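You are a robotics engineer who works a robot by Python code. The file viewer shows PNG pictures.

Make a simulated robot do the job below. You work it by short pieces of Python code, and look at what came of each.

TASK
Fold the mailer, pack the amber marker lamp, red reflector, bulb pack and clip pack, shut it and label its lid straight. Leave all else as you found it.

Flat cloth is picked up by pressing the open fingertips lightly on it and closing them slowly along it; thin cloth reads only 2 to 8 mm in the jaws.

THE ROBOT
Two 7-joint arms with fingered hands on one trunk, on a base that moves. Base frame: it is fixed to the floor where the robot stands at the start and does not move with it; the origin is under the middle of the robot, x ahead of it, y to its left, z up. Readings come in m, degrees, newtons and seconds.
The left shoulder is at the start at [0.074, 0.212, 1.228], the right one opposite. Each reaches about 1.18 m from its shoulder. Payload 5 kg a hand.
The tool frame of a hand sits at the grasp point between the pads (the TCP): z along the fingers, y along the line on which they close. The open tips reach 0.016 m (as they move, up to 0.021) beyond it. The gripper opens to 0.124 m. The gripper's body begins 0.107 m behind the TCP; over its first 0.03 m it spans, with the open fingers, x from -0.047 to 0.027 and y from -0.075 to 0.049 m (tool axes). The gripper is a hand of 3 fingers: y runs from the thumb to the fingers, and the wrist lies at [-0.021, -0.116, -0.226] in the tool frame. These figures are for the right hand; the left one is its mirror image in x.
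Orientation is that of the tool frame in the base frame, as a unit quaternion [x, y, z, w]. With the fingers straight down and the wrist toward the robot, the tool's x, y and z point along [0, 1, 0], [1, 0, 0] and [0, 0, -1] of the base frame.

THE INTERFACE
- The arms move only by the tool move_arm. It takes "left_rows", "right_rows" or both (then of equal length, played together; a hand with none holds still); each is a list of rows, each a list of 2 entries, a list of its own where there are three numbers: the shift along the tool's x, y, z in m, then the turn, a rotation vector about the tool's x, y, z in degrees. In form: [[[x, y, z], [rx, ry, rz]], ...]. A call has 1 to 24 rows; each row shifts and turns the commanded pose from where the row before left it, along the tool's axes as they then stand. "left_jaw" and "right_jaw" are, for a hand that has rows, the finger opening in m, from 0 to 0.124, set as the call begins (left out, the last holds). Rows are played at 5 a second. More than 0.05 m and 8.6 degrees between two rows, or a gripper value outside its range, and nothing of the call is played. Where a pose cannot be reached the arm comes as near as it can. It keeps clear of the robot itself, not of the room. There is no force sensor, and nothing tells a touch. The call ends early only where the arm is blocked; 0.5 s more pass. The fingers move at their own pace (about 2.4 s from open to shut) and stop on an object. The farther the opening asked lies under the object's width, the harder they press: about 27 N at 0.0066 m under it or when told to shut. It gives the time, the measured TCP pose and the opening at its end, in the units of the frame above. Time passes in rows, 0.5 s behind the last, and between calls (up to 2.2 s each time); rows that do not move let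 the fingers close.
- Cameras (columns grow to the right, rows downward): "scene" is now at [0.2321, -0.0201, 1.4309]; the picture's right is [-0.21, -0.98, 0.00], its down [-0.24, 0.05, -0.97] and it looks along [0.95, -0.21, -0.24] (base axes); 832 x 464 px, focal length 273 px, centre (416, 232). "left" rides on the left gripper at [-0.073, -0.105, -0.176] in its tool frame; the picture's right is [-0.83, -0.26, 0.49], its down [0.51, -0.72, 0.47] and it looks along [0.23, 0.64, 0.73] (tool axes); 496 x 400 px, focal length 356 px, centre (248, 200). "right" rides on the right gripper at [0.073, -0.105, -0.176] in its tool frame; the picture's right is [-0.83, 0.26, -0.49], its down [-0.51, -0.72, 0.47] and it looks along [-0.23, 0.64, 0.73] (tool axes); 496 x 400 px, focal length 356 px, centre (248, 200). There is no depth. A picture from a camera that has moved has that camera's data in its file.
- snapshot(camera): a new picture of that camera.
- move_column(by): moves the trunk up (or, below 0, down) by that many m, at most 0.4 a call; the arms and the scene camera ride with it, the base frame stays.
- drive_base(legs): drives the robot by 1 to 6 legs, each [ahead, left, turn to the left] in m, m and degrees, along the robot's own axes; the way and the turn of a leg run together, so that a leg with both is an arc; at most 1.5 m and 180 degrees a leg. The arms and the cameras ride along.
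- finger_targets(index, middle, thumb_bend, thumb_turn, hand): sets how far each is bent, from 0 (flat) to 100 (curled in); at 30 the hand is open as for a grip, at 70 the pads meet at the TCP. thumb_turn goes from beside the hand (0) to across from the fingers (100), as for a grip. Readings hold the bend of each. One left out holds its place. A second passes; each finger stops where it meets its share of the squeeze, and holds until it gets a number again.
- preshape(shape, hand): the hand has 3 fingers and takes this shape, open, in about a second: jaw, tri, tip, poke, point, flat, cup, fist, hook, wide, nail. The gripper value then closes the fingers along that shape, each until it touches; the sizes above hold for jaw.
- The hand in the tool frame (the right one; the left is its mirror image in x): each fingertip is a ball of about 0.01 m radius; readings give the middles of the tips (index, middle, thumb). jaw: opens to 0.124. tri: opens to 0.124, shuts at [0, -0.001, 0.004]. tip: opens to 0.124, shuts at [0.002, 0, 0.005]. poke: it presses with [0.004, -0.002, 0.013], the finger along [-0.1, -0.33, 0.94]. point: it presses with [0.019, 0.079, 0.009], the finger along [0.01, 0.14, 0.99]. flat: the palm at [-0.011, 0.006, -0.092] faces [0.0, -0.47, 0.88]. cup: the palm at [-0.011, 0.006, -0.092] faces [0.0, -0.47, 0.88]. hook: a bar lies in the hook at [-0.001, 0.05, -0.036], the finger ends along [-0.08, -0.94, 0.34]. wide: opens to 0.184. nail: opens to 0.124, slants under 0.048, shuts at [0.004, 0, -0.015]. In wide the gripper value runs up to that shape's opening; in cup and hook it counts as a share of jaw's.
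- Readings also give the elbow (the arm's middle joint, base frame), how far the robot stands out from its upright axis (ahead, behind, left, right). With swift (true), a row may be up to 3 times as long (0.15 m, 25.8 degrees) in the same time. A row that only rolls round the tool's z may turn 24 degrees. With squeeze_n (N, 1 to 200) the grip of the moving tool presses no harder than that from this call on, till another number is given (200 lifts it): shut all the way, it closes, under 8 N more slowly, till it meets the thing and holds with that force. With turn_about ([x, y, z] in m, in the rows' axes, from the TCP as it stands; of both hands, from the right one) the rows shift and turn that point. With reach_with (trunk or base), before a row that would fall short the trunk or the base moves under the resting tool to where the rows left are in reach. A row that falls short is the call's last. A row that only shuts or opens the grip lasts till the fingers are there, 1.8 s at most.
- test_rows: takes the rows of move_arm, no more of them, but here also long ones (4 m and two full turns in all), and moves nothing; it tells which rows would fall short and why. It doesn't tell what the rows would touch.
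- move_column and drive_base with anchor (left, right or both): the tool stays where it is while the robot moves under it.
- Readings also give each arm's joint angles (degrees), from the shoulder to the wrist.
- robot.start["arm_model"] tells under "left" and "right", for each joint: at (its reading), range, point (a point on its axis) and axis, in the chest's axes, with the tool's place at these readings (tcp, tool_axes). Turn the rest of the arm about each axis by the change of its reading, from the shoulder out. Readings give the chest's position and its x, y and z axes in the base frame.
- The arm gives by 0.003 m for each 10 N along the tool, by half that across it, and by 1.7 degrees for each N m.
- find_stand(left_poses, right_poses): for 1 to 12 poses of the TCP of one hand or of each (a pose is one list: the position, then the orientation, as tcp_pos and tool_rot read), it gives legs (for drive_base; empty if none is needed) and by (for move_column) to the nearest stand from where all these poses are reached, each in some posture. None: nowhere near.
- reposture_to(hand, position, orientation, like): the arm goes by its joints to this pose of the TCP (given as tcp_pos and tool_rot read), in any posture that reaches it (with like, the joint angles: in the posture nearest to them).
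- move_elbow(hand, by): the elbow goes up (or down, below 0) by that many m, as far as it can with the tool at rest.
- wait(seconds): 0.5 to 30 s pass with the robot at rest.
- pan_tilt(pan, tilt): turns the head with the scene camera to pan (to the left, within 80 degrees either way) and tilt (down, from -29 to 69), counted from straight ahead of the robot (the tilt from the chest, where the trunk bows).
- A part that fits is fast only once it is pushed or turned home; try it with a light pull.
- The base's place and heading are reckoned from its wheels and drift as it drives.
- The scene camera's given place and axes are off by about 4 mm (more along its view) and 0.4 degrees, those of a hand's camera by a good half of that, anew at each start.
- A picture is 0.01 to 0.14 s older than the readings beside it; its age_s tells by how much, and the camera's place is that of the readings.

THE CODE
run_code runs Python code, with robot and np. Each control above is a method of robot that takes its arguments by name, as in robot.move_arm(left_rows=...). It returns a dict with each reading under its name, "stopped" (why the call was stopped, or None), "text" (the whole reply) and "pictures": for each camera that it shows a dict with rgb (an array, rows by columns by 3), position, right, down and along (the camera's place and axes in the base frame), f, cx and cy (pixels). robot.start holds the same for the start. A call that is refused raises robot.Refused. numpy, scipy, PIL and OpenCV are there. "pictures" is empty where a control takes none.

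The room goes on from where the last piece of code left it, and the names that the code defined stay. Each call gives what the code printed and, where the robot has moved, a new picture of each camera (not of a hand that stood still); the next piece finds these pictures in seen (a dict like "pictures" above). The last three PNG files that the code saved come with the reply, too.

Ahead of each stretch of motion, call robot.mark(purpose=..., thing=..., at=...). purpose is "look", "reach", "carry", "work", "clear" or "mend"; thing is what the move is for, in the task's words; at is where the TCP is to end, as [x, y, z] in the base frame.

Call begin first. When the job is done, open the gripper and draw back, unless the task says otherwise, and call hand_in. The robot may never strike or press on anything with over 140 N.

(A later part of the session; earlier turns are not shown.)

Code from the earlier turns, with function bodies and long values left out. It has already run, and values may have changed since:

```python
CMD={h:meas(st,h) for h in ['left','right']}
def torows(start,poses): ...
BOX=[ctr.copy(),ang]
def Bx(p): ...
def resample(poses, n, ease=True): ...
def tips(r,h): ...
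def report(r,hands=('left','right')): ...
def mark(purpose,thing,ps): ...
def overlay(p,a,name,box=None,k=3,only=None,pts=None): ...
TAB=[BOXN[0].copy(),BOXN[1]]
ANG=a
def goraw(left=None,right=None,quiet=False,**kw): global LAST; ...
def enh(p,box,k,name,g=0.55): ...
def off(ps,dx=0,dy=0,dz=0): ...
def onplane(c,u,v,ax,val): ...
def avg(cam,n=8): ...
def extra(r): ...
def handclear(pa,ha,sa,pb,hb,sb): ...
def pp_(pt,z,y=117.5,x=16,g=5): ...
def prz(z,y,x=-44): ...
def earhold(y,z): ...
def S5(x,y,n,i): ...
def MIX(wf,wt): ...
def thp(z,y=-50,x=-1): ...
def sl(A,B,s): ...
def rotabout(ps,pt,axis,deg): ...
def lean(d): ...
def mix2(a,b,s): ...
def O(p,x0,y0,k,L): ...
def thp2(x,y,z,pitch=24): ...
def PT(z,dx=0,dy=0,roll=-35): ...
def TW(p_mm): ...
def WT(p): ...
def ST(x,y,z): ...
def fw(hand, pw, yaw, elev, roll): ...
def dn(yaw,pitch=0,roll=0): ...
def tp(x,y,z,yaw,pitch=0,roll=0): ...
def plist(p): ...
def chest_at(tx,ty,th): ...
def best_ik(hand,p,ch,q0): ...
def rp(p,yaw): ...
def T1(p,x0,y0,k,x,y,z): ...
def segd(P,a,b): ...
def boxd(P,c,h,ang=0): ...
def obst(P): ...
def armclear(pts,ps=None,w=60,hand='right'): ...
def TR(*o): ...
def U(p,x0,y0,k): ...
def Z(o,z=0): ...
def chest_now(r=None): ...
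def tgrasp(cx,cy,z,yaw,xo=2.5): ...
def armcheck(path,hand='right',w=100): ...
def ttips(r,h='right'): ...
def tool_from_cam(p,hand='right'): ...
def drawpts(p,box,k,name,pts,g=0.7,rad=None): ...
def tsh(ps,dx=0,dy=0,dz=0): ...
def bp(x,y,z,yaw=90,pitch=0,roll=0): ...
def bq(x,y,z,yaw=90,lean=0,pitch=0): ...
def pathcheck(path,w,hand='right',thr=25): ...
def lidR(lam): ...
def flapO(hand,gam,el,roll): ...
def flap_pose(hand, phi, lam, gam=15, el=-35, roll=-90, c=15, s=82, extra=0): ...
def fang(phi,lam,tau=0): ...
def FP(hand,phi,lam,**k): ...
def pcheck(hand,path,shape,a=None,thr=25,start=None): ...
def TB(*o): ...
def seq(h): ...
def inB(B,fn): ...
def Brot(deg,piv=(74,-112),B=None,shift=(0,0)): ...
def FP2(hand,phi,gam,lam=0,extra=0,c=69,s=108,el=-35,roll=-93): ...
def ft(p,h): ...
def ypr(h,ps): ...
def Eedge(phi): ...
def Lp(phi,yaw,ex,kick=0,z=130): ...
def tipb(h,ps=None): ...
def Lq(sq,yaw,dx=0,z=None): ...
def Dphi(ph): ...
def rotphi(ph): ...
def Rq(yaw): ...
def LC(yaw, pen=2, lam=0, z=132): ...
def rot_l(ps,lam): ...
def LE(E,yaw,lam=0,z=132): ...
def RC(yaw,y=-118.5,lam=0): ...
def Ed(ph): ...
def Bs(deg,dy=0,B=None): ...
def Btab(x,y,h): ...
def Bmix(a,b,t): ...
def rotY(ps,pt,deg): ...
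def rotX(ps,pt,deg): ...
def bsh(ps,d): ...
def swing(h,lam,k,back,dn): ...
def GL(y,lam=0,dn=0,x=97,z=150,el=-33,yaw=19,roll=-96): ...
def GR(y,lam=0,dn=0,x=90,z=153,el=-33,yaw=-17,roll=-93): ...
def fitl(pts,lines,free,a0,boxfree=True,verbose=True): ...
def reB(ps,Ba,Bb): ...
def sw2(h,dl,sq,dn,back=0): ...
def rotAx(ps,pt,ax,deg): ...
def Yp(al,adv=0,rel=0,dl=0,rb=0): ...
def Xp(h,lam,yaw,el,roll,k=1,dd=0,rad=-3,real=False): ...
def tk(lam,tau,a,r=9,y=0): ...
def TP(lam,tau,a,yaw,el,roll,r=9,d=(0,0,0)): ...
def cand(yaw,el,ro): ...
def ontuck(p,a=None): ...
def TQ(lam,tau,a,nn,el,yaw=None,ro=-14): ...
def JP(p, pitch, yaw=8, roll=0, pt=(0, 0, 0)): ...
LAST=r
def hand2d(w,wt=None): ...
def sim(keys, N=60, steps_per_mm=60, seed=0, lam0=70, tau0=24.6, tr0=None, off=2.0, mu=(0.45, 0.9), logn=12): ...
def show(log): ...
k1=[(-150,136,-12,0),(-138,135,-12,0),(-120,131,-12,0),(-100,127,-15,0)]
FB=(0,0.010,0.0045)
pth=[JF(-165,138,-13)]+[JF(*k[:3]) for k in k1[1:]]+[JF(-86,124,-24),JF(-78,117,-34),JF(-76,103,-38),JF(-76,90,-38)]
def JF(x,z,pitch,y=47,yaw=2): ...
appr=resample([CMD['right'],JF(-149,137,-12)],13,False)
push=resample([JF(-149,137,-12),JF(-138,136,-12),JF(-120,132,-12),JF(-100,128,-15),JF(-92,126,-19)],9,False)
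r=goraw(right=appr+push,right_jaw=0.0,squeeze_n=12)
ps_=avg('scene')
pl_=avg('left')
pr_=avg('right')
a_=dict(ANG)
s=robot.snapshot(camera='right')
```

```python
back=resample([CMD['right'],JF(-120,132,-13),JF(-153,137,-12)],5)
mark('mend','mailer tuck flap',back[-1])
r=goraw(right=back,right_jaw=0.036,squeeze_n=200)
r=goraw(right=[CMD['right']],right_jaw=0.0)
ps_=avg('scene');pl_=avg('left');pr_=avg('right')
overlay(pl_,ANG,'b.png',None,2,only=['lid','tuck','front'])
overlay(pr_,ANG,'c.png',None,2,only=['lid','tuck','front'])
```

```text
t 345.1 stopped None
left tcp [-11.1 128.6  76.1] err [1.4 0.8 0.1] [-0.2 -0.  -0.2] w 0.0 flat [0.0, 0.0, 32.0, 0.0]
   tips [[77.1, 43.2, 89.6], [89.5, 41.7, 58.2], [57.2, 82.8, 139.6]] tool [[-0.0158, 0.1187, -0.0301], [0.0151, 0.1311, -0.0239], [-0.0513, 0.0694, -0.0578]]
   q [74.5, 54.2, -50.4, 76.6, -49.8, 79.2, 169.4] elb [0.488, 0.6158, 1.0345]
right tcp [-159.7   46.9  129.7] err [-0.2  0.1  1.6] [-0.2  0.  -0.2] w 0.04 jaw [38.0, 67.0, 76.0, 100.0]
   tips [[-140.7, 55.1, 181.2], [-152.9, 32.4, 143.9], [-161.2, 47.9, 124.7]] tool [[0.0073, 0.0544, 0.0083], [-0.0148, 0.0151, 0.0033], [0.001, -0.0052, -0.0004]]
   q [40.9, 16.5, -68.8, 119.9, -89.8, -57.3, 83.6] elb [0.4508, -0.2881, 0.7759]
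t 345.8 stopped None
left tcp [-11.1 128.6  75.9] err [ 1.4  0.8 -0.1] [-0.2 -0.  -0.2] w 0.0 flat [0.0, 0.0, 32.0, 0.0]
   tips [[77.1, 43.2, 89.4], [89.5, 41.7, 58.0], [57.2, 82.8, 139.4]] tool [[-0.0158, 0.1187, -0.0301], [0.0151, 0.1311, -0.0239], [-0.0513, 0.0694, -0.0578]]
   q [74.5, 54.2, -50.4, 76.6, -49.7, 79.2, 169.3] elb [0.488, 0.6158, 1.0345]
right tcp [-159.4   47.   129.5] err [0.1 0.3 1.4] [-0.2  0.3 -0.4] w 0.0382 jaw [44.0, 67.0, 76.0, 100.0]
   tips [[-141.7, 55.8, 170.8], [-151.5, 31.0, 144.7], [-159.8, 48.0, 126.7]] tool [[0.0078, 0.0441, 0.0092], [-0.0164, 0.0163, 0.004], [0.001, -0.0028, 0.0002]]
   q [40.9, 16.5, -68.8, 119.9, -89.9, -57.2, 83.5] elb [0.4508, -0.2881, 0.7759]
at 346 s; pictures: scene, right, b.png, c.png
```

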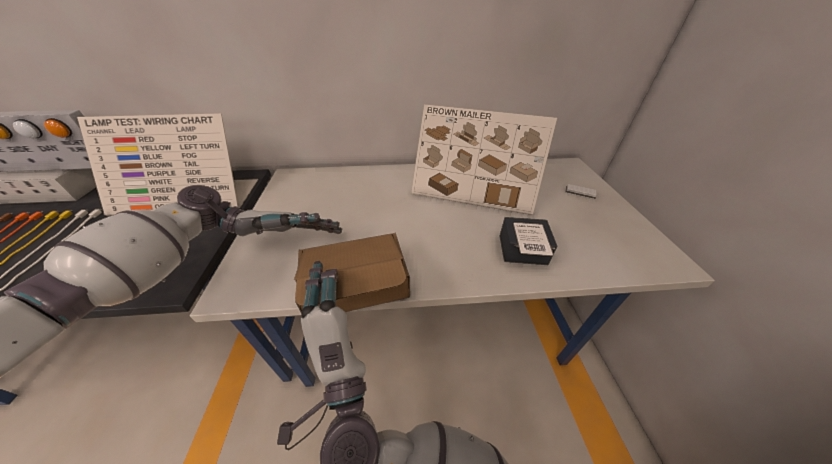

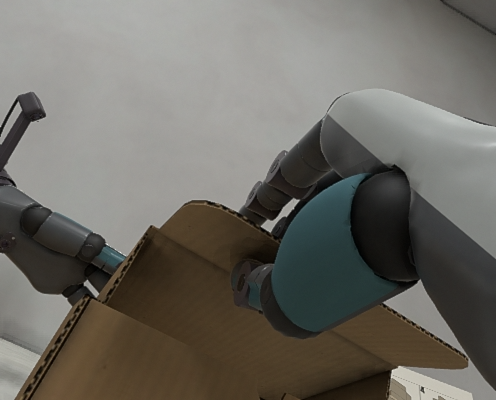

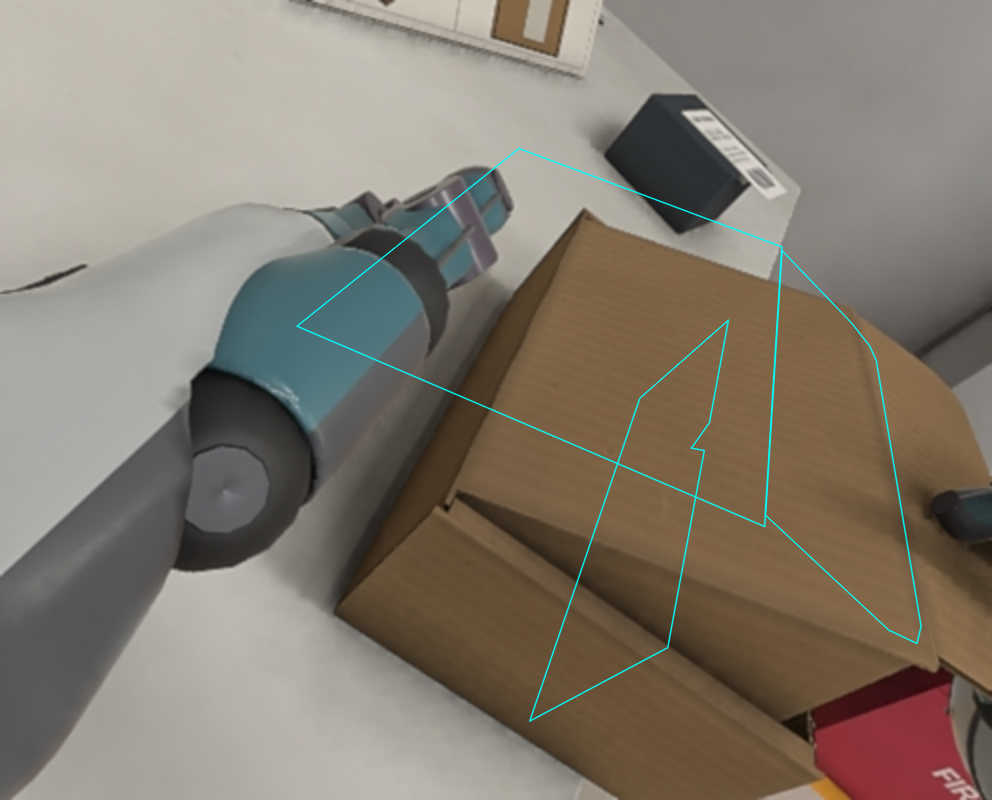

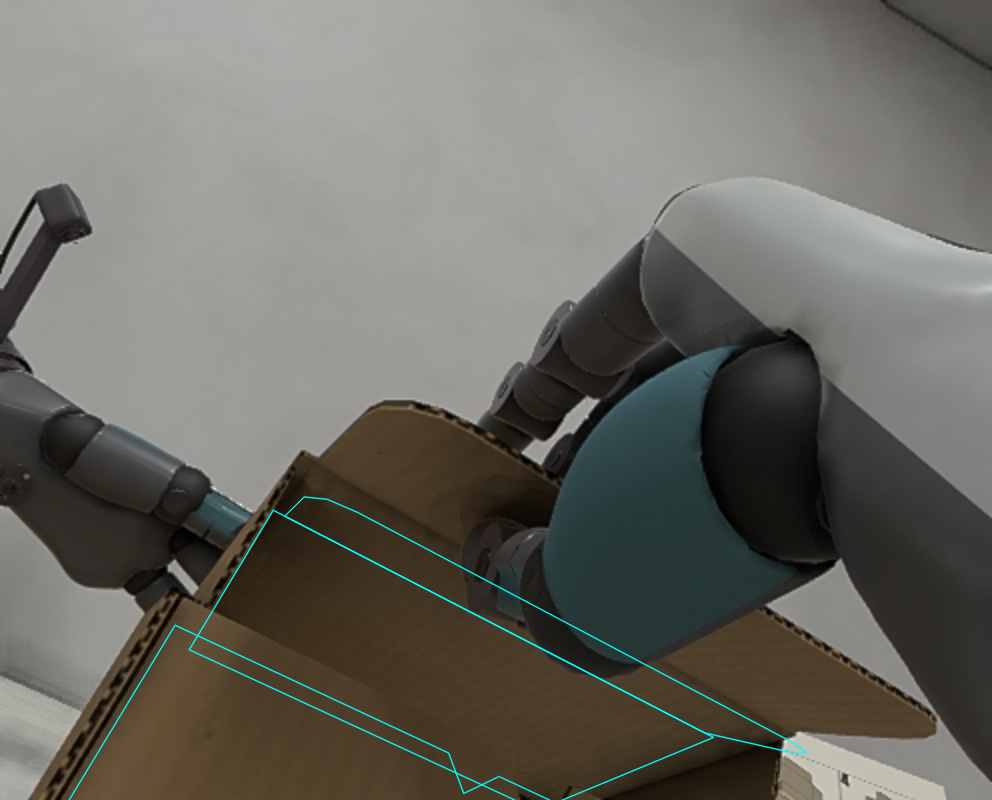

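```python
mark('mend','mailer tuck flap',CMD['right'])
r=goraw(right=[CMD['right']],right_jaw=0.064)
ps_=avg('scene');pl_=avg('left');pr_=avg('right')
enh(ps_,(260,160,460,340),5,'a.png',0.8)
enh(pl_,(0,0,496,400),2,'b.png',0.8)
enh(pr_,(0,0,496,400),2,'c.png',0.7)
```

```text
t 347.5 stopped None
left tcp [-11.  128.5  75.8] err [ 1.5  0.7 -0.2] [-0.2 -0.  -0.2] w 0.0 flat [0.0, 0.0, 32.0, 0.0]
   tips [[77.2, 43.1, 89.3], [89.6, 41.6, 57.9], [57.2, 82.6, 139.3]] tool [[-0.0158, 0.1187, -0.0301], [0.0151, 0.1311, -0.0239], [-0.0513, 0.0694, -0.0578]]
   q [74.5, 54.2, -50.4, 76.6, -49.8, 79.2, 169.3] elb [0.488, 0.6158, 1.0345]
right tcp [-159.4   46.9  129.4] err [0.1 0.2 1.3] [-0.1  0.3 -0.1] w 0.0793 jaw [30.0, 49.0, 49.0, 100.0]
   tips [[-142.1, 57.6, 198.0], [-144.8, 31.5, 169.2], [-165.1, 47.0, 87.3]] tool [[0.0099, 0.0708, 0.0032], [-0.016, 0.0418, 0.0055], [0.0003, -0.0424, 0.0031]]
   q [40.8, 16.4, -68.8, 119.9, -89.8, -57.4, 83.6] elb [0.4527, -0.2893, 0.774]
at 349 s; pictures: scene, right, a.png, b.png, c.png
```

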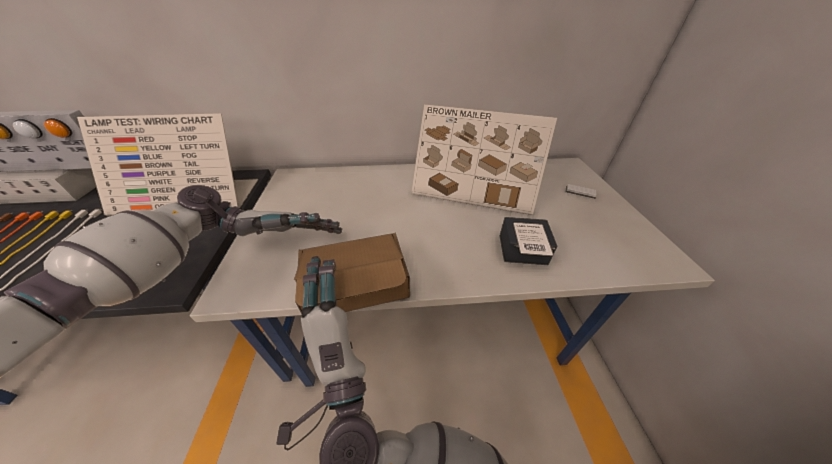

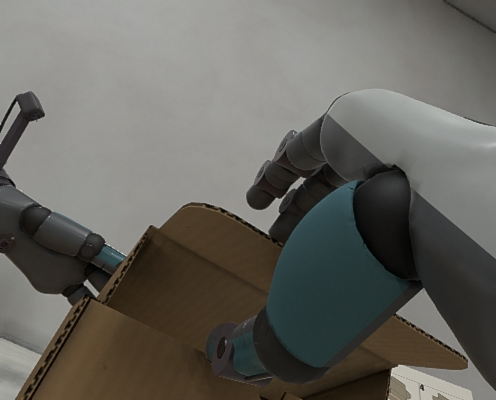

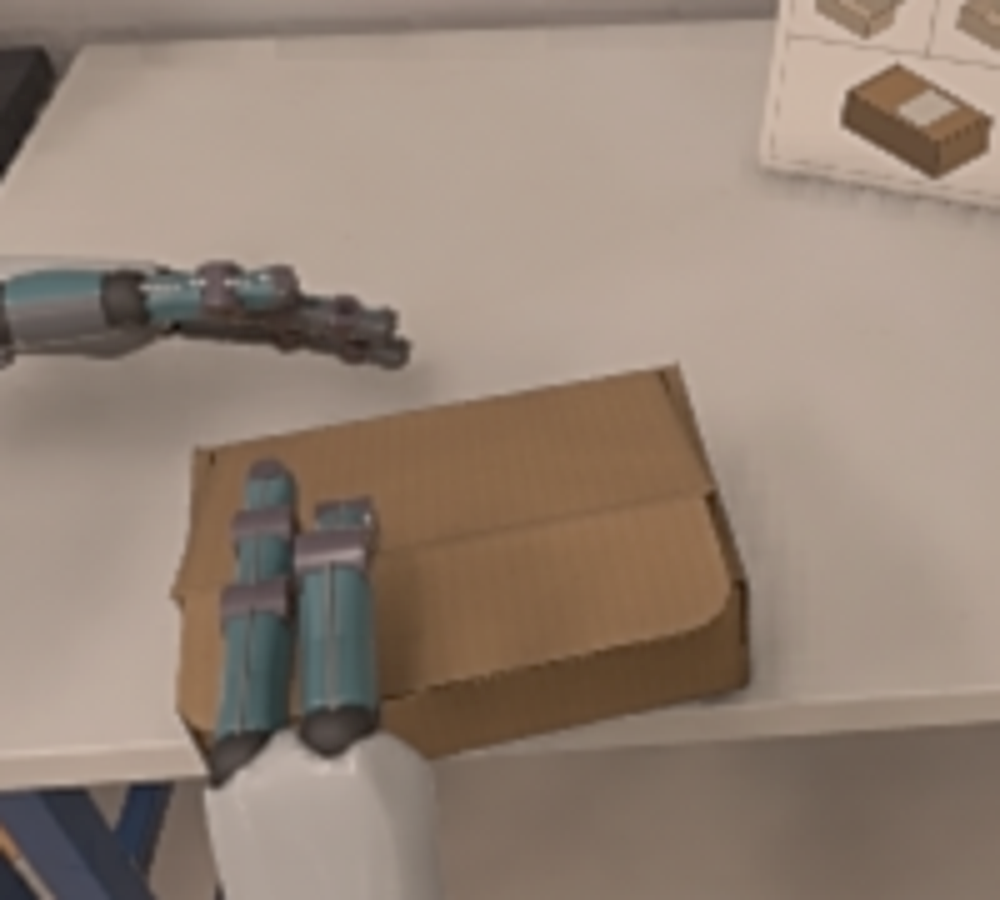

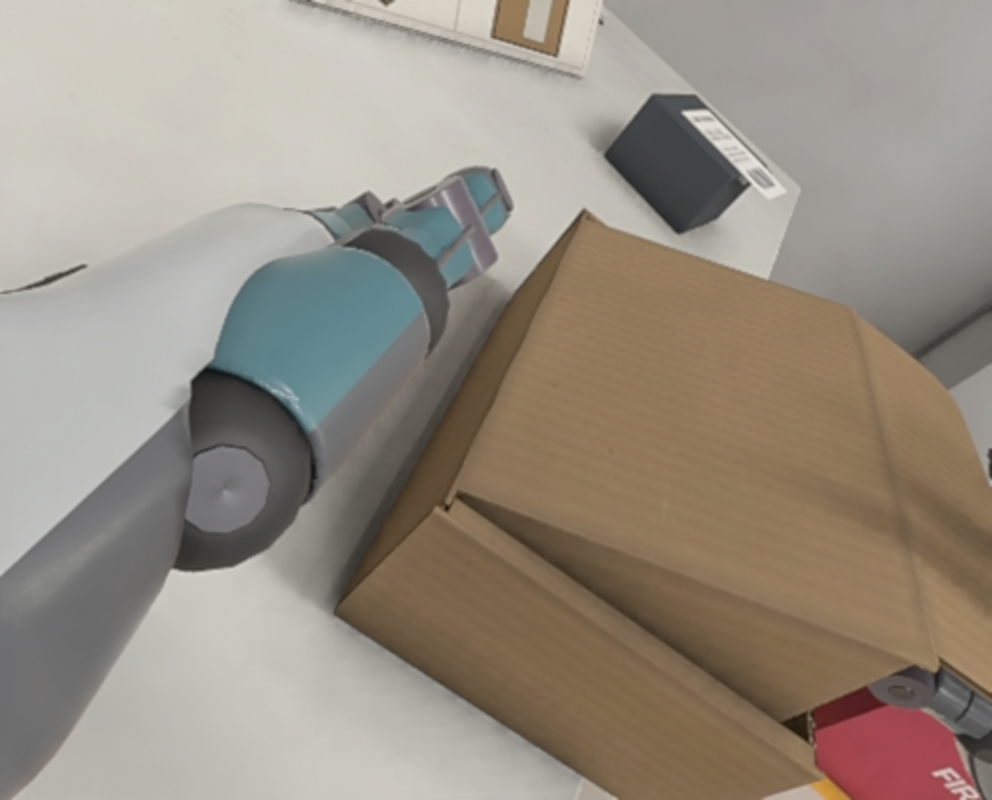

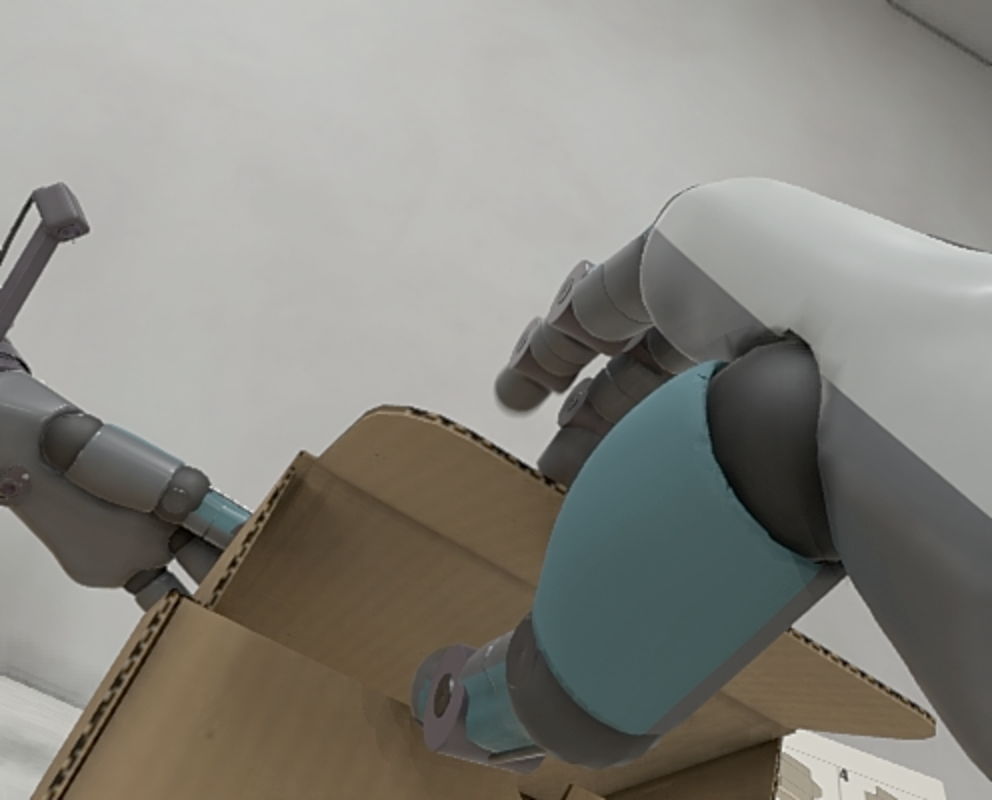

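```python
B22=[BOX[0].copy(),BOX[1]]
S=lambda u,v:(260+u/5,160+v/5)
pts=[(pl_,586/2,210/2,'lid',3),(pl_,853/2,309/2,'lid',2),(pl_,937/2,670/2,'lid',1),(pl_,457/2,493/2,'lid',0),(pl_,820/2,782/2,'front',1),(pr_,174/2,591/2,'front',1),(pr_,302/2,452/2,'lid',1),
 (ps_,*S(748,684),'front',6),(ps_,*S(747,582),'front',5),(ps_,*S(716,490),'lid',2),(ps_,*S(172,597),'lid',1)]
lines=[(pr_,480/2,440/2,'tuck',(3,4)),(pr_,850/2,662/2,'tuck',(3,4)),(ps_,*S(550,661),'tuck',(3,4))]
a1,b1=fitl(pts,lines,['lid','tuck'],ANG)
BOX[0],BOX[1]=b1[0],b1[1];ANG.update(a1)
overlay(ps_,a1,'a.png',(260,160,460,340),5,only=['lid','tuck','front'])
overlay(pl_,a1,'b.png',None,2,only=['lid','tuck','front','back'])
overlay(pr_,a1,'c.png',None,2,only=['lid','tuck','front'])
print(tk(a1['lid'],a1['tuck'],72)); report(LAST);print(WT(BOX[0]),BOX[1]-TAB[1])
```

```text
{'lid': 69.6, 'tuck': 18.2, 'dx': -58.6, 'dy': 6.4, 'rot': 5.1} res [-0.9  0.7 -0.4 -0.7  0.8 -0.1 -0.4 -0.8  1.2 -2.1  0.2  0.7 -1.1 -0.2 -0.6  0.7 -0.9  0.9 -0.8 -0.1  0.5  0.7 -0.7  0.7  0.3]
(array([-135.18820383,    0.        ,  144.35119166]), array([-135.57649969,  133.85837382]))
t 347.5 stopped None
left tcp [ 58.2 117.4  75.8] err [ 1.5  0.6 -0.2] [-0.2 -0.  -0.2] w 0.0 flat [0.0, 0.0, 32.0, 0.0]
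   tips [[138.4, 24.6, 89.3], [150.7, 22.0, 57.9], [122.1, 65.7, 139.3]] tool [[-0.0158, 0.1187, -0.0301], [0.0151, 0.1311, -0.0239], [-0.0513, 0.0694, -0.0578]]
   q [74.5, 54.2, -50.4, 76.6, -49.8, 79.2, 169.3] elb [0.488, 0.6158, 1.0345]
right tcp [-96.9  49.3 129.4] err [0.1 0.2 1.3] [-0.1  0.3 -0.1] w 0.0793 jaw [30.0, 49.0, 49.0, 100.0]
   tips [[-78.7, 58.3, 198.0], [-83.7, 32.6, 169.2], [-102.6, 49.8, 87.3]] tool [[0.0099, 0.0708, 0.0032], [-0.016, 0.0418, 0.0055], [0.0003, -0.0424, 0.0031]]
   q [40.8, 16.4, -68.8, 119.9, -89.8, -57.4, 83.6] elb [0.4527, -0.2893, 0.774]
[  33.29178074 -165.33208374   -2.        ] 11.108946892400184
at 349 s; pictures: a.png, b.png, c.png
```

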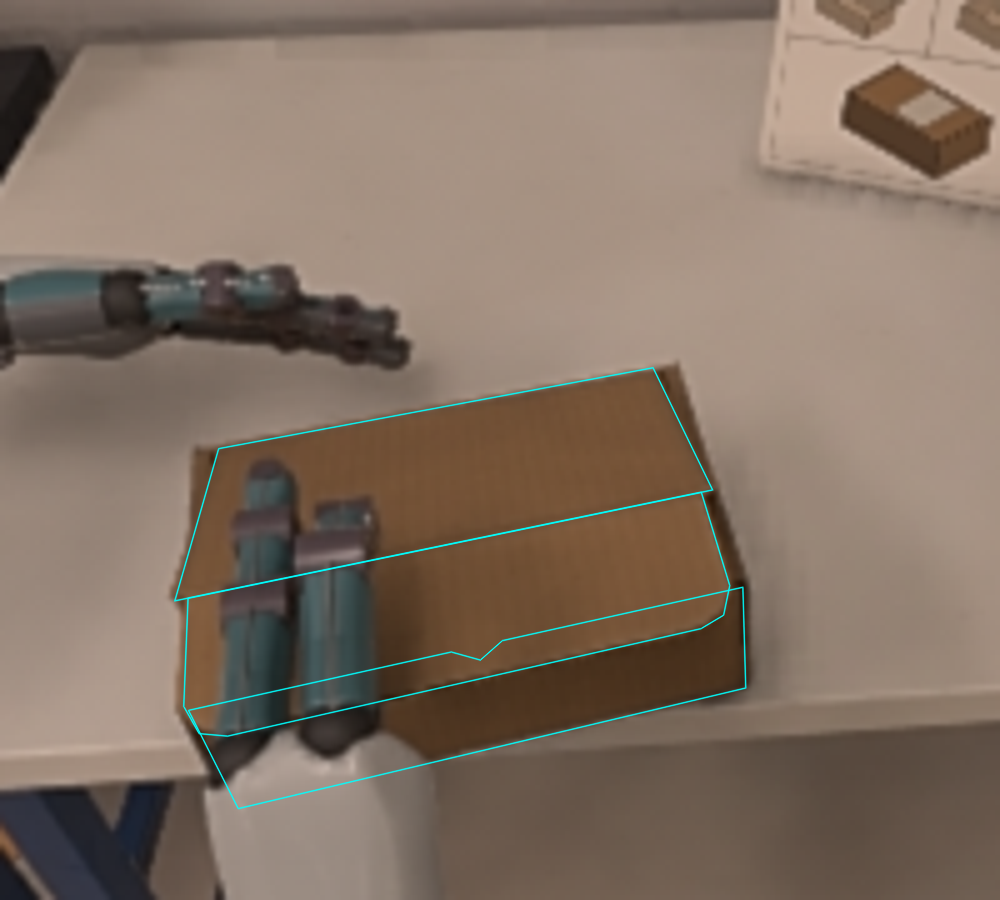

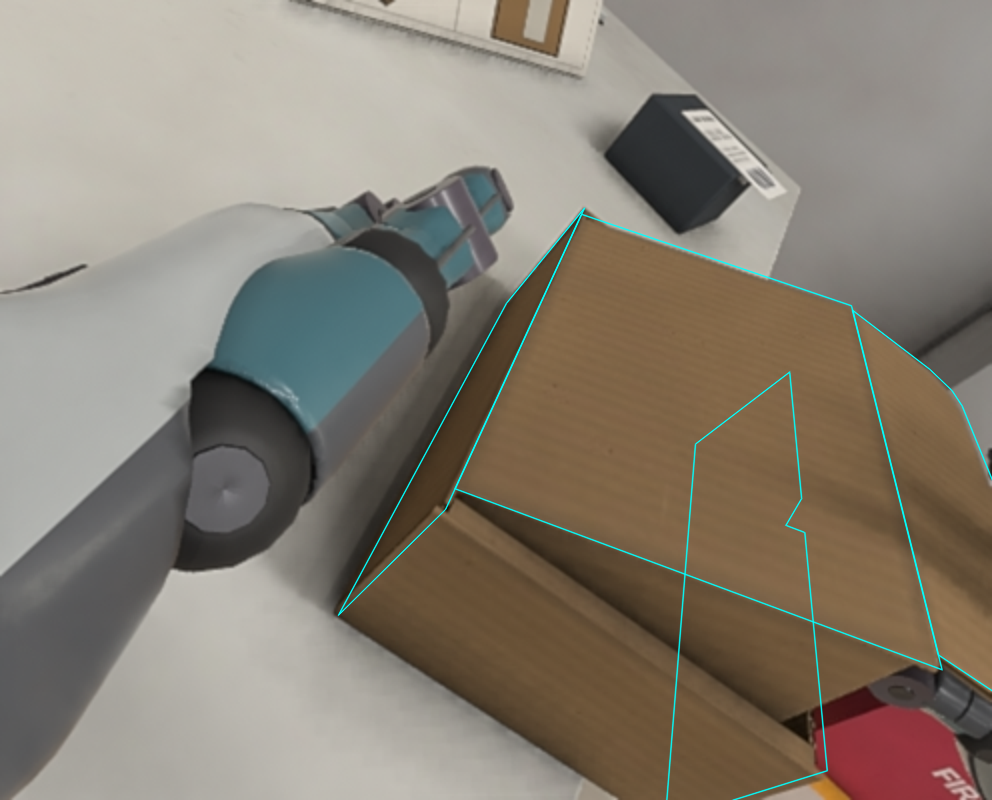

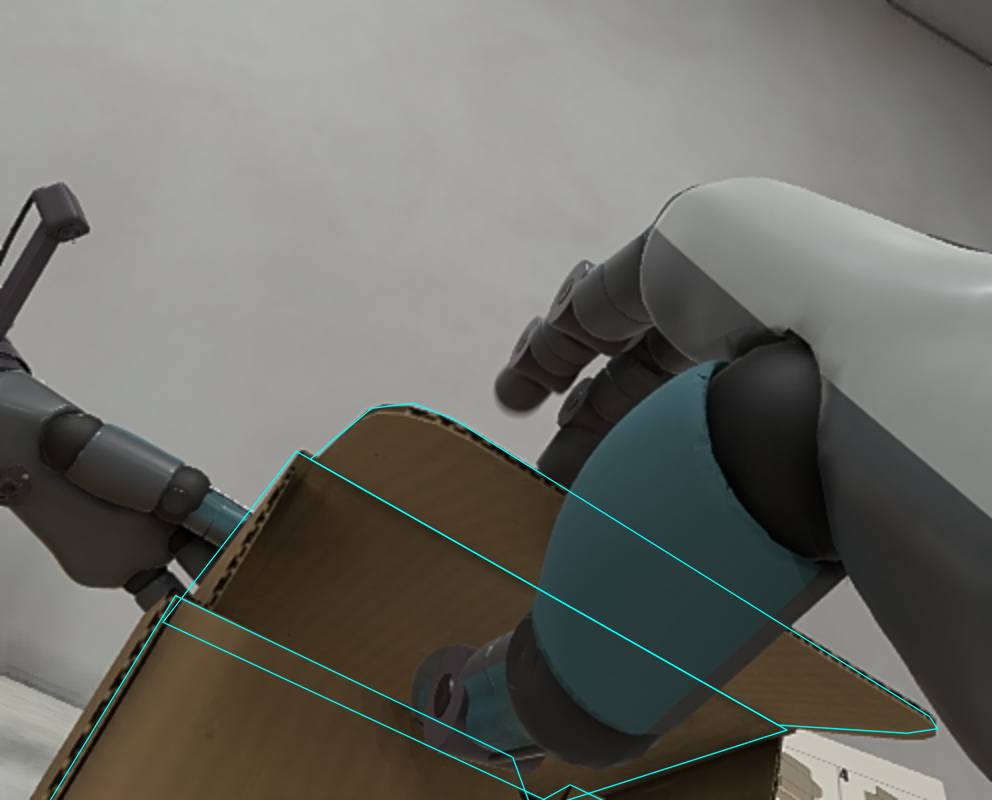

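```python
B23=[BOX[0].copy(),BOX[1]]
pb=JF(-156,144,-12,y=49,yaw=-2)
back=resample([CMD['right'],pb],4)
mark('mend','mailer tuck flap',pb)
r=goraw(right=back,quiet=True);report(r,['right'])
T_=tips(r,'right')
if T_[:,0].max()<-140:
    r=goraw(right=[CMD['right']],right_jaw=0.0,quiet=True);report(r,['right'])
pr_=avg('right');pl_=avg('left')
overlay(pr_,ANG,'c.png',None,2,only=['lid','tuck','front'])
```

```text
t 350.7 stopped None
right tcp [-163.2   47.9  135. ] err [-0.7 -1.3 -0.1] [ 0.1 -0.  -0.1] w 0.0674 jaw [45.0, 49.0, 49.0, 100.0]
   tips [[-148.0, 55.2, 181.4], [-149.6, 31.5, 174.7], [-169.1, 48.4, 92.9]] tool [[0.0077, 0.0485, 0.0049], [-0.016, 0.0418, 0.0055], [0.0003, -0.0424, 0.0031]]
   q [36.5, 19.9, -71.9, 126.5, -93.0, -58.7, 81.6] elb [0.4155, -0.3201, 0.7743]
t 354.0 stopped None
right tcp [-162.9   47.9  135. ] err [-0.4 -1.3 -0.1] [ 0.1  0.2 -0.1] w 0.0001 jaw [70.0, 71.0, 70.0, 100.0]
   tips [[-155.9, 55.5, 141.9], [-157.2, 31.4, 138.9], [-159.8, 48.2, 127.3]] tool [[0.0078, 0.0082, 0.0052], [-0.0163, 0.0051, 0.0053], [0.0004, -0.0069, 0.0046]]
   q [36.5, 19.9, -71.9, 126.4, -93.0, -58.7, 81.6] elb [0.4151, -0.32, 0.7726]
at 354 s; pictures: scene, right, c.png
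```

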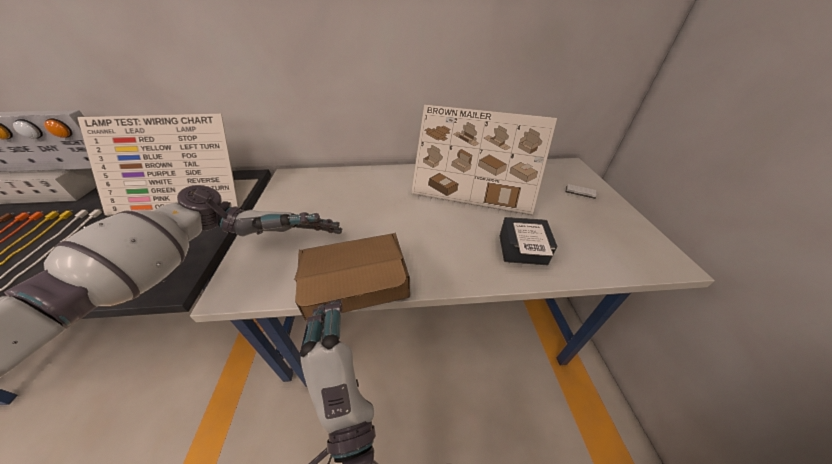

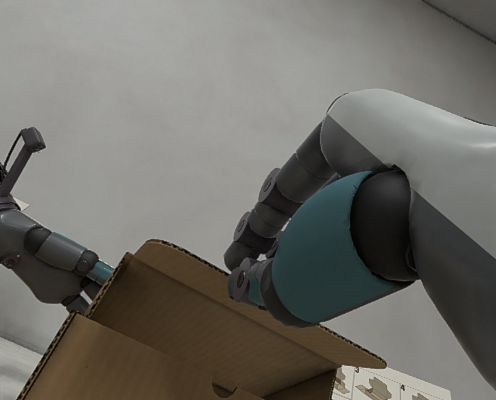

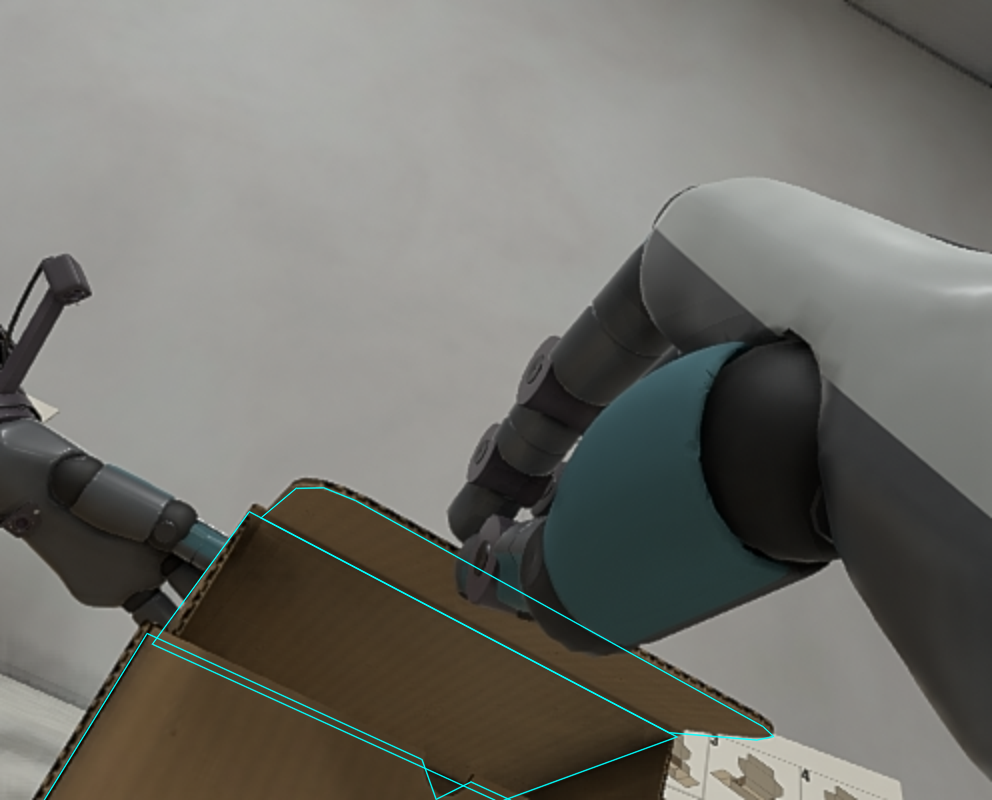

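```python
_h2=hand2d
def hand2d(w,wt=None):
    p,r_=_h2(max(w,0))
    if w<0:
        p=p.copy();p[:6,0]+=w/2;p[6:,0]-=w/2
    return p,r_
k1=[(-150,140.5,-12,-7),(-138,140.5,-12,-7),(-120,133,-12,-7),(-100,126,-14,-7)]
for k2 in ([(-86,124,-24,-7),(-78,117,-34,-7),(-76,103,-38,-7),(-76,90,-38,-7),(-100,90,-38,-7)],
           [(-98,133,-14,8),(-86,132,-20,8),(-78,120,-30,8),(-76,103,-36,8),(-76,91,-36,8),(-100,91,-36,8)]):
    show(sim(k1+k2,off=2.5,mu=(0.4,1.0),N=100,tau0=18));print()
```

```text
[-138.   140.5  -12.    -7. ] lam   64/  66/  68 tau   23/  31/  36 ex -134/-131/-128 ez  131/ 133/ 133 a   70/  70/  70 F 3.0 wall 70.7
[-120.  133.  -12.   -7.] lam   56/  58/  59 tau   57/  61/  64 ex -116/-113/-110 ez  123/ 125/ 125 a   70/  70/  70 F 4.0 wall 52.0
[-100.  126.  -14.   -7.] lam   52/  53/  54 tau   80/  83/  86 ex  -96/ -93/ -89 ez  115/ 118/ 118 a   68/  70/  70 F 3.1 wall 33.5
[-86. 124. -24.  -7.] lam   50/  51/  53 tau   93/  95/  98 ex  -83/ -80/ -76 ez  109/ 114/ 115 a   63/  66/  70 F 2.9 wall 26.4
[-78. 117. -34.  -7.] lam   51/  52/  54 tau  101/ 104/ 106 ex  -75/ -71/ -68 ez  100/ 105/ 106 a   59/  62/  67 F 2.8 wall 18.8
[-76. 103. -38.  -7.] lam   57/  58/  60 tau  106/ 108/ 110 ex  -71/ -68/ -65 ez   85/  90/  91 a   57/  60/  65 F 2.7 wall 6.3
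[-76.  90. -38.  -7.] lam   62/  62/  65 tau  107/ 109/ 111 ex  -69/ -66/ -64 ez   72/  77/  78 a   56/  59/  64 F 2.7 wall -2.4
[-100.   90.  -38.   -7.] lam   64/  65/  66 tau   84/  89/ 103 ex  -96/ -91/ -74 ez   72/  78/  79 a   61/  64/  67 F 0.5 wall 15.7
inside 0.42 tmax [107. 109. 111.]

[-138.   140.5  -12.    -7. ] lam   64/  66/  68 tau   23/  31/  36 ex -134/-131/-128 ez  131/ 133/ 133 a   70/  70/  70 F 3.0 wall 70.7
[-120.  133.  -12.   -7.] lam   56/  58/  59 tau   57/  61/  64 ex -116/-113/-110 ez  123/ 125/ 125 a   70/  70/  70 F 4.0 wall 52.0
[-100.  126.  -14.   -7.] lam   52/  53/  54 tau   80/  83/  86 ex  -96/ -93/ -89 ez  115/ 118/ 118 a   68/  70/  70 F 3.1 wall 33.5
[-98. 133. -14.   8.] lam   50/  53/  57 tau   73/  80/  86 ex -104/ -95/ -87 ez  113/ 121/ 125 a   57/  65/  70 F 3.0 wall 29.1
[-86. 132. -20.   8.] lam   47/  51/  54 tau   86/  91/  96 ex  -91/ -83/ -76 ez  110/ 117/ 123 a   54/  61/  70 F 3.2 wall 23.0
[-78. 120. -30.   8.] lam   50/  53/  57 tau   98/ 102/ 105 ex  -79/ -73/ -68 ez   94/ 103/ 110 a   50/  58/  68 F 2.9 wall 13.4
[-76. 103. -36.   8.] lam   57/  60/  63 tau  104/ 108/ 110 ex  -72/ -68/ -65 ez   75/  84/  92 a   47/  55/  66 F 3.0 wall 5.8
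[-76.  91. -36.   8.] lam   61/  65/  68 tau  106/ 109/ 111 ex  -70/ -66/ -64 ez   63/  72/  80 a   46/  54/  65 F 3.0 wall 2.7
[-100.   91.  -36.    8.] lam   64/  65/  68 tau   85/ 102/ 103 ex  -95/ -74/ -74 ez   63/  72/  80 a   50/  58/  68 F 0.0 wall 16.2
inside 0.53 tmax [106. 109. 111.]
at 354 s; pictures: none, as the robot has not moved
```

```python
pc=JF(-141,144,-12,y=48,yaw=-2)
BOX[0],BOX[1]=B22[0].copy(),B22[1]
way=[CMD['right'],pc,JF(-137,143,-12),JF(-120,136,-12),JF(-98,128,-14)]
push=resample(way,14)
mark('work','mailer tuck flap',push[-1])
r=goraw(right=push)
ps_=avg('scene');pl_=avg('left');pr_=avg('right')
a_=dict(ANG);a_.update(lid=53,tuck=83)
overlay(ps_,a_,'a.png',(260,160,460,340),5,only=['lid','tuck','front'])
overlay(pl_,a_,'b.png',None,2,only=['lid','tuck','front'])
overlay(pr_,a_,'c.png',None,2,only=['lid','tuck','front'])
```

```text
t 357.4 stopped None
left tcp [ -8.7 129.   77.2] err [3.8 1.2 1.2] [-1.1 -0.1  0.2] w 0.0 flat [0.0, 0.0, 32.0, 0.0]
   tips [[80.9, 44.1, 92.7], [94.0, 42.9, 61.7], [59.6, 84.4, 141.6]] tool [[-0.0163, 0.1194, -0.0306], [0.0146, 0.1317, -0.0251], [-0.0513, 0.0694, -0.0578]]
   q [74.3, 54.4, -50.1, 76.7, -49.5, 78.6, 169.1] elb [0.4854, 0.6171, 1.0368]
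right tcp [-105.    47.1  118.9] err [-0.2  0.4 -0.5] [-0.1  0.1 -0.3] w 0.0001 jaw [70.0, 72.0, 70.0, 100.0]
   tips [[-99.3, 57.1, 126.3], [-102.9, 31.8, 119.5], [-104.2, 46.0, 117.6]] tool [[0.0097, 0.0087, 0.0041], [-0.0154, 0.0009, 0.0013], [-0.0011, -0.0011, 0.0011]]
   q [44.1, 14.4, -65.9, 115.1, -85.0, -55.2, 84.0] elb [0.4779, -0.2697, 0.7808]
at 358 s; pictures: scene, right, left, a.png, b.png, c.png
```

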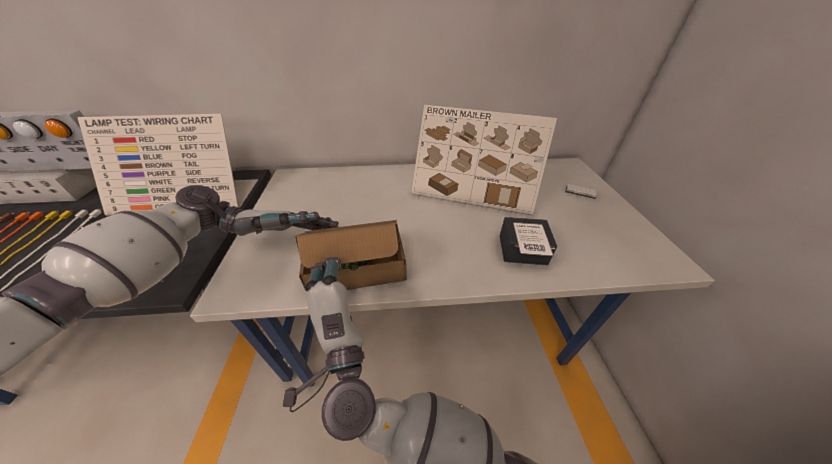

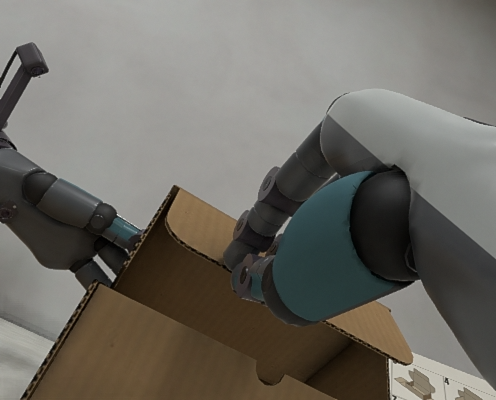

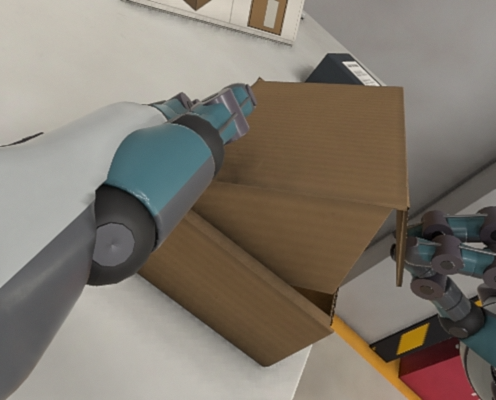

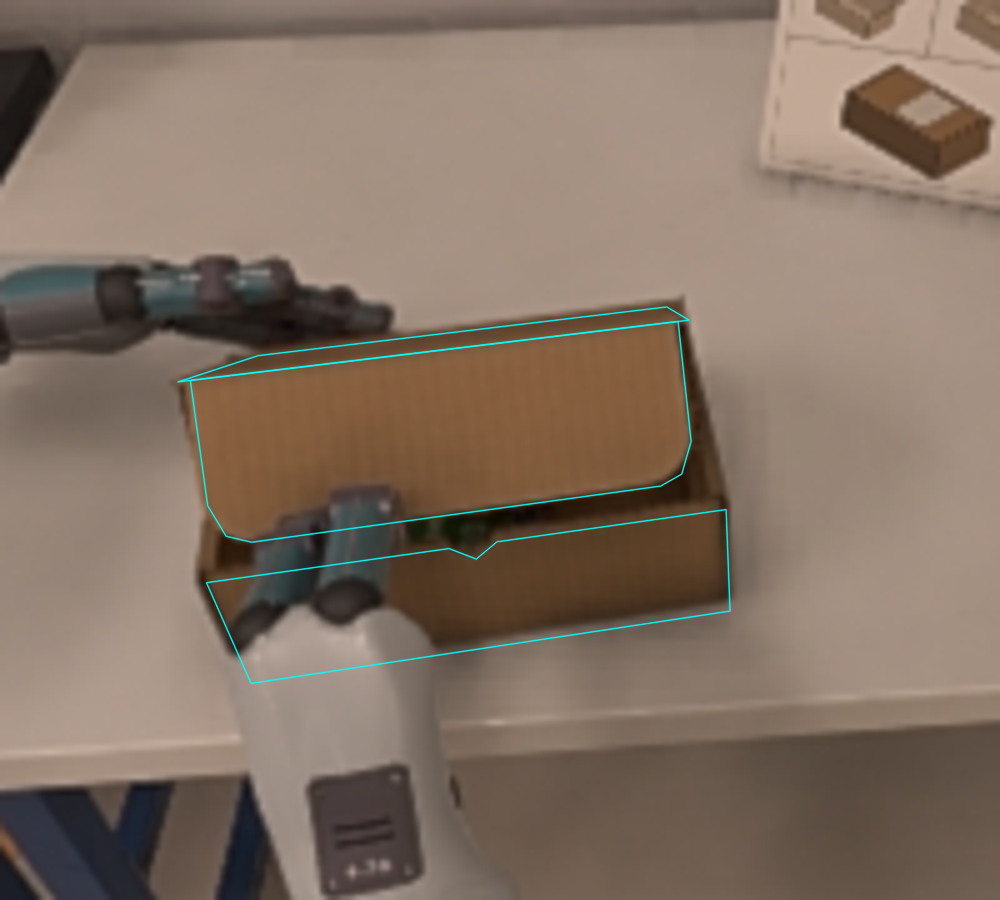

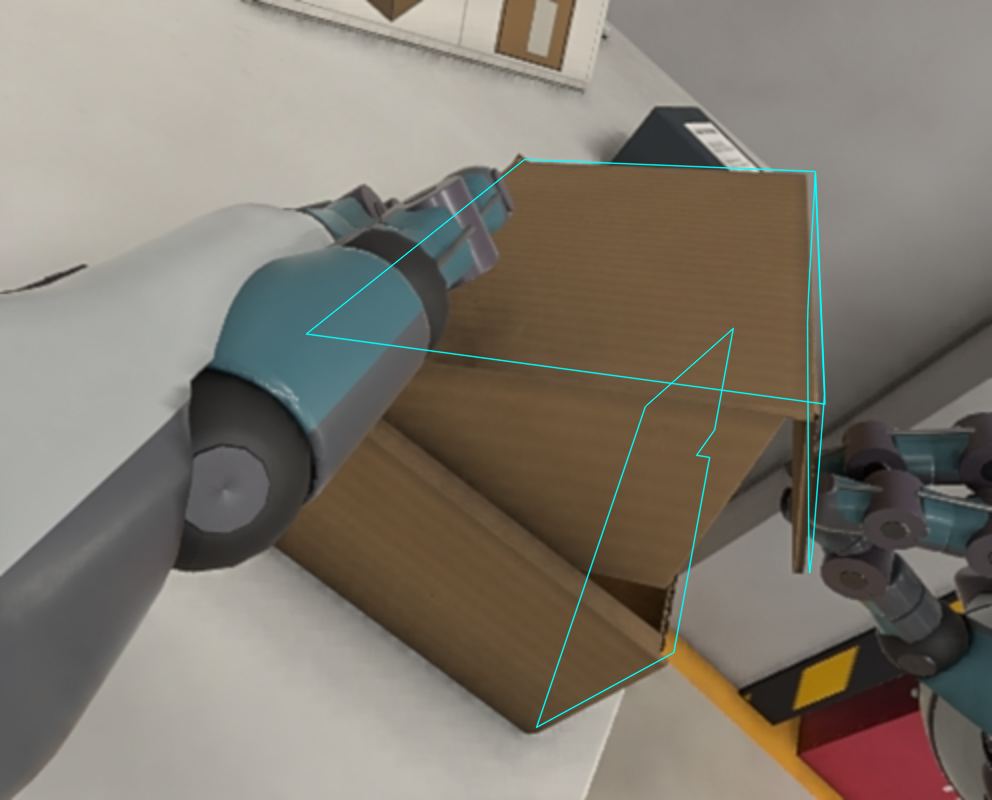

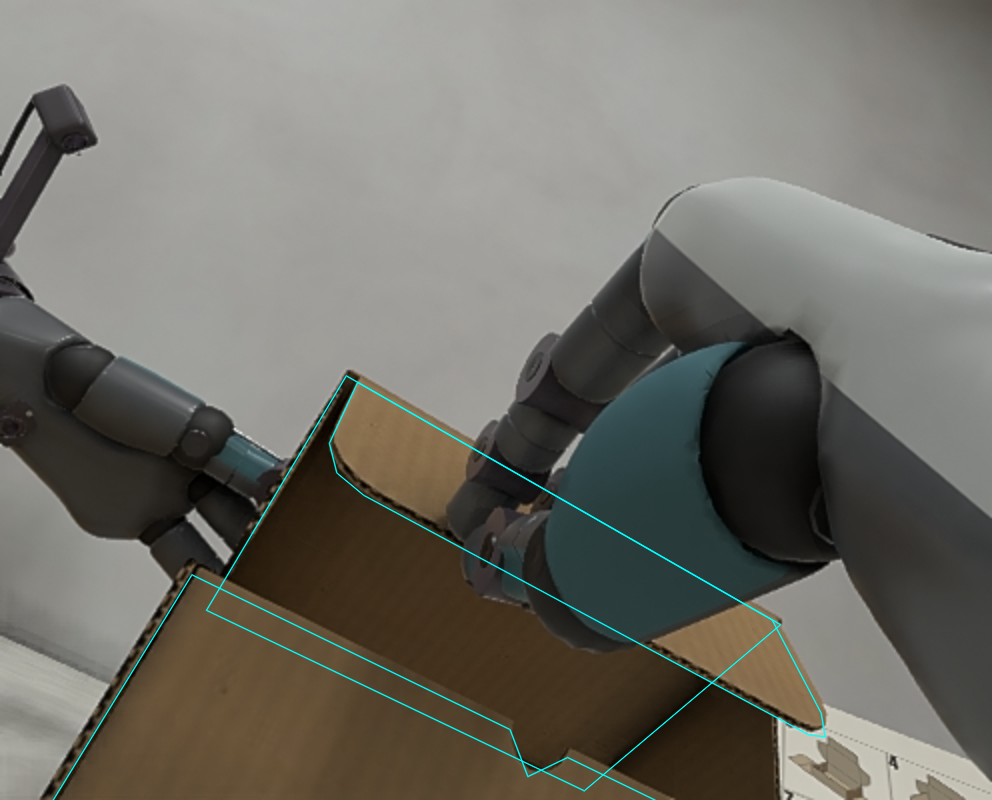

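```python
pts=[(pl_,807/2,174/2,'lid',2),(pl_,817/2,419/2,'lid',1),(pl_,666/2,663/2,'front',1),(pl_,530/2,733/2,'front',0),(pr_,190/2,562/2,'front',1),(pr_,349/2,371/2,'lid',1),(pr_,782/2,619/2,'lid',2),
 (ps_,*S(727,592),'front',6),(ps_,*S(727,500),'front',5),(ps_,*S(178,380),'lid',1),(ps_,*S(685,320),'lid',2)]
lines=[(pr_,420/2,517/2,'tuck',(3,4)),(pr_,720/2,679/2,'tuck',(3,4)),(ps_,*S(550,502),'tuck',(3,4)),(pl_,797/2,560/2,'tuck',(0,1))]
a1,b1=fitl(pts,lines,['lid','tuck'],a_)
BOX[0],BOX[1]=b1[0],b1[1];ANG.update(a1)
print(tk(a1['lid'],a1['tuck'],72)); report(LAST);print(WT(BOX[0]),BOX[1]-TAB[1])
T_=tips(LAST,'right')
overlay(pl_,a1,'b.png',(360,170,496,330),6,only=['lid','tuck','front'],pts=T_)
overlay(pr_,a1,'c.png',(150,170,330,330),6,only=['lid','tuck','front'],pts=T_)
enh(pl_,(360,170,496,330),6,'a.png',0.6)
```

```text
{'lid': 53.7, 'tuck': 80.9, 'dx': 2.5, 'dy': 2.2, 'rot': 0.6} res [ 0.2 -0.6  0.4 -1.6  0.7 -1.7  0.4 -0.9 -0.5  1.8 -1.6  0.9 -1.7  1.2 -0.3  2.6 -1.1  0.7 -0.7  0.8 -0.2 -0.2  1.3  1.4 -0.4 -2.6]
(array([-102.49382395,    0.        ,  124.76199235]), array([-95.12074693, 117.28618235]))
t 357.4 stopped None
left tcp [ -9.8 126.9  77.2] err [3.8 1.2 1.2] [-1.1 -0.1  0.2] w 0.0 flat [0.0, 0.0, 32.0, 0.0]
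   tips [[78.8, 41.0, 92.7], [91.9, 39.6, 61.7], [57.9, 81.6, 141.6]] tool [[-0.0163, 0.1194, -0.0306], [0.0146, 0.1317, -0.0251], [-0.0513, 0.0694, -0.0578]]
   q [74.3, 54.4, -50.1, 76.7, -49.5, 78.6, 169.1] elb [0.4854, 0.6171, 1.0368]
right tcp [-107.    46.1  118.9] err [-0.2  0.4 -0.5] [-0.1  0.1 -0.3] w 0.0001 jaw [70.0, 72.0, 70.0, 100.0]
   tips [[-101.2, 55.9, 126.3], [-105.1, 30.7, 119.5], [-106.2, 45.0, 117.6]] tool [[0.0097, 0.0087, 0.0041], [-0.0154, 0.0009, 0.0013], [-0.0011, -0.0011, 0.0011]]
   q [44.1, 14.4, -65.9, 115.1, -85.0, -55.2, 84.0] elb [0.4779, -0.2697, 0.7808]
[  94.47815784 -163.03411084   -2.        ] 6.670226725741429
at 358 s; pictures: b.png, c.png, a.png
```

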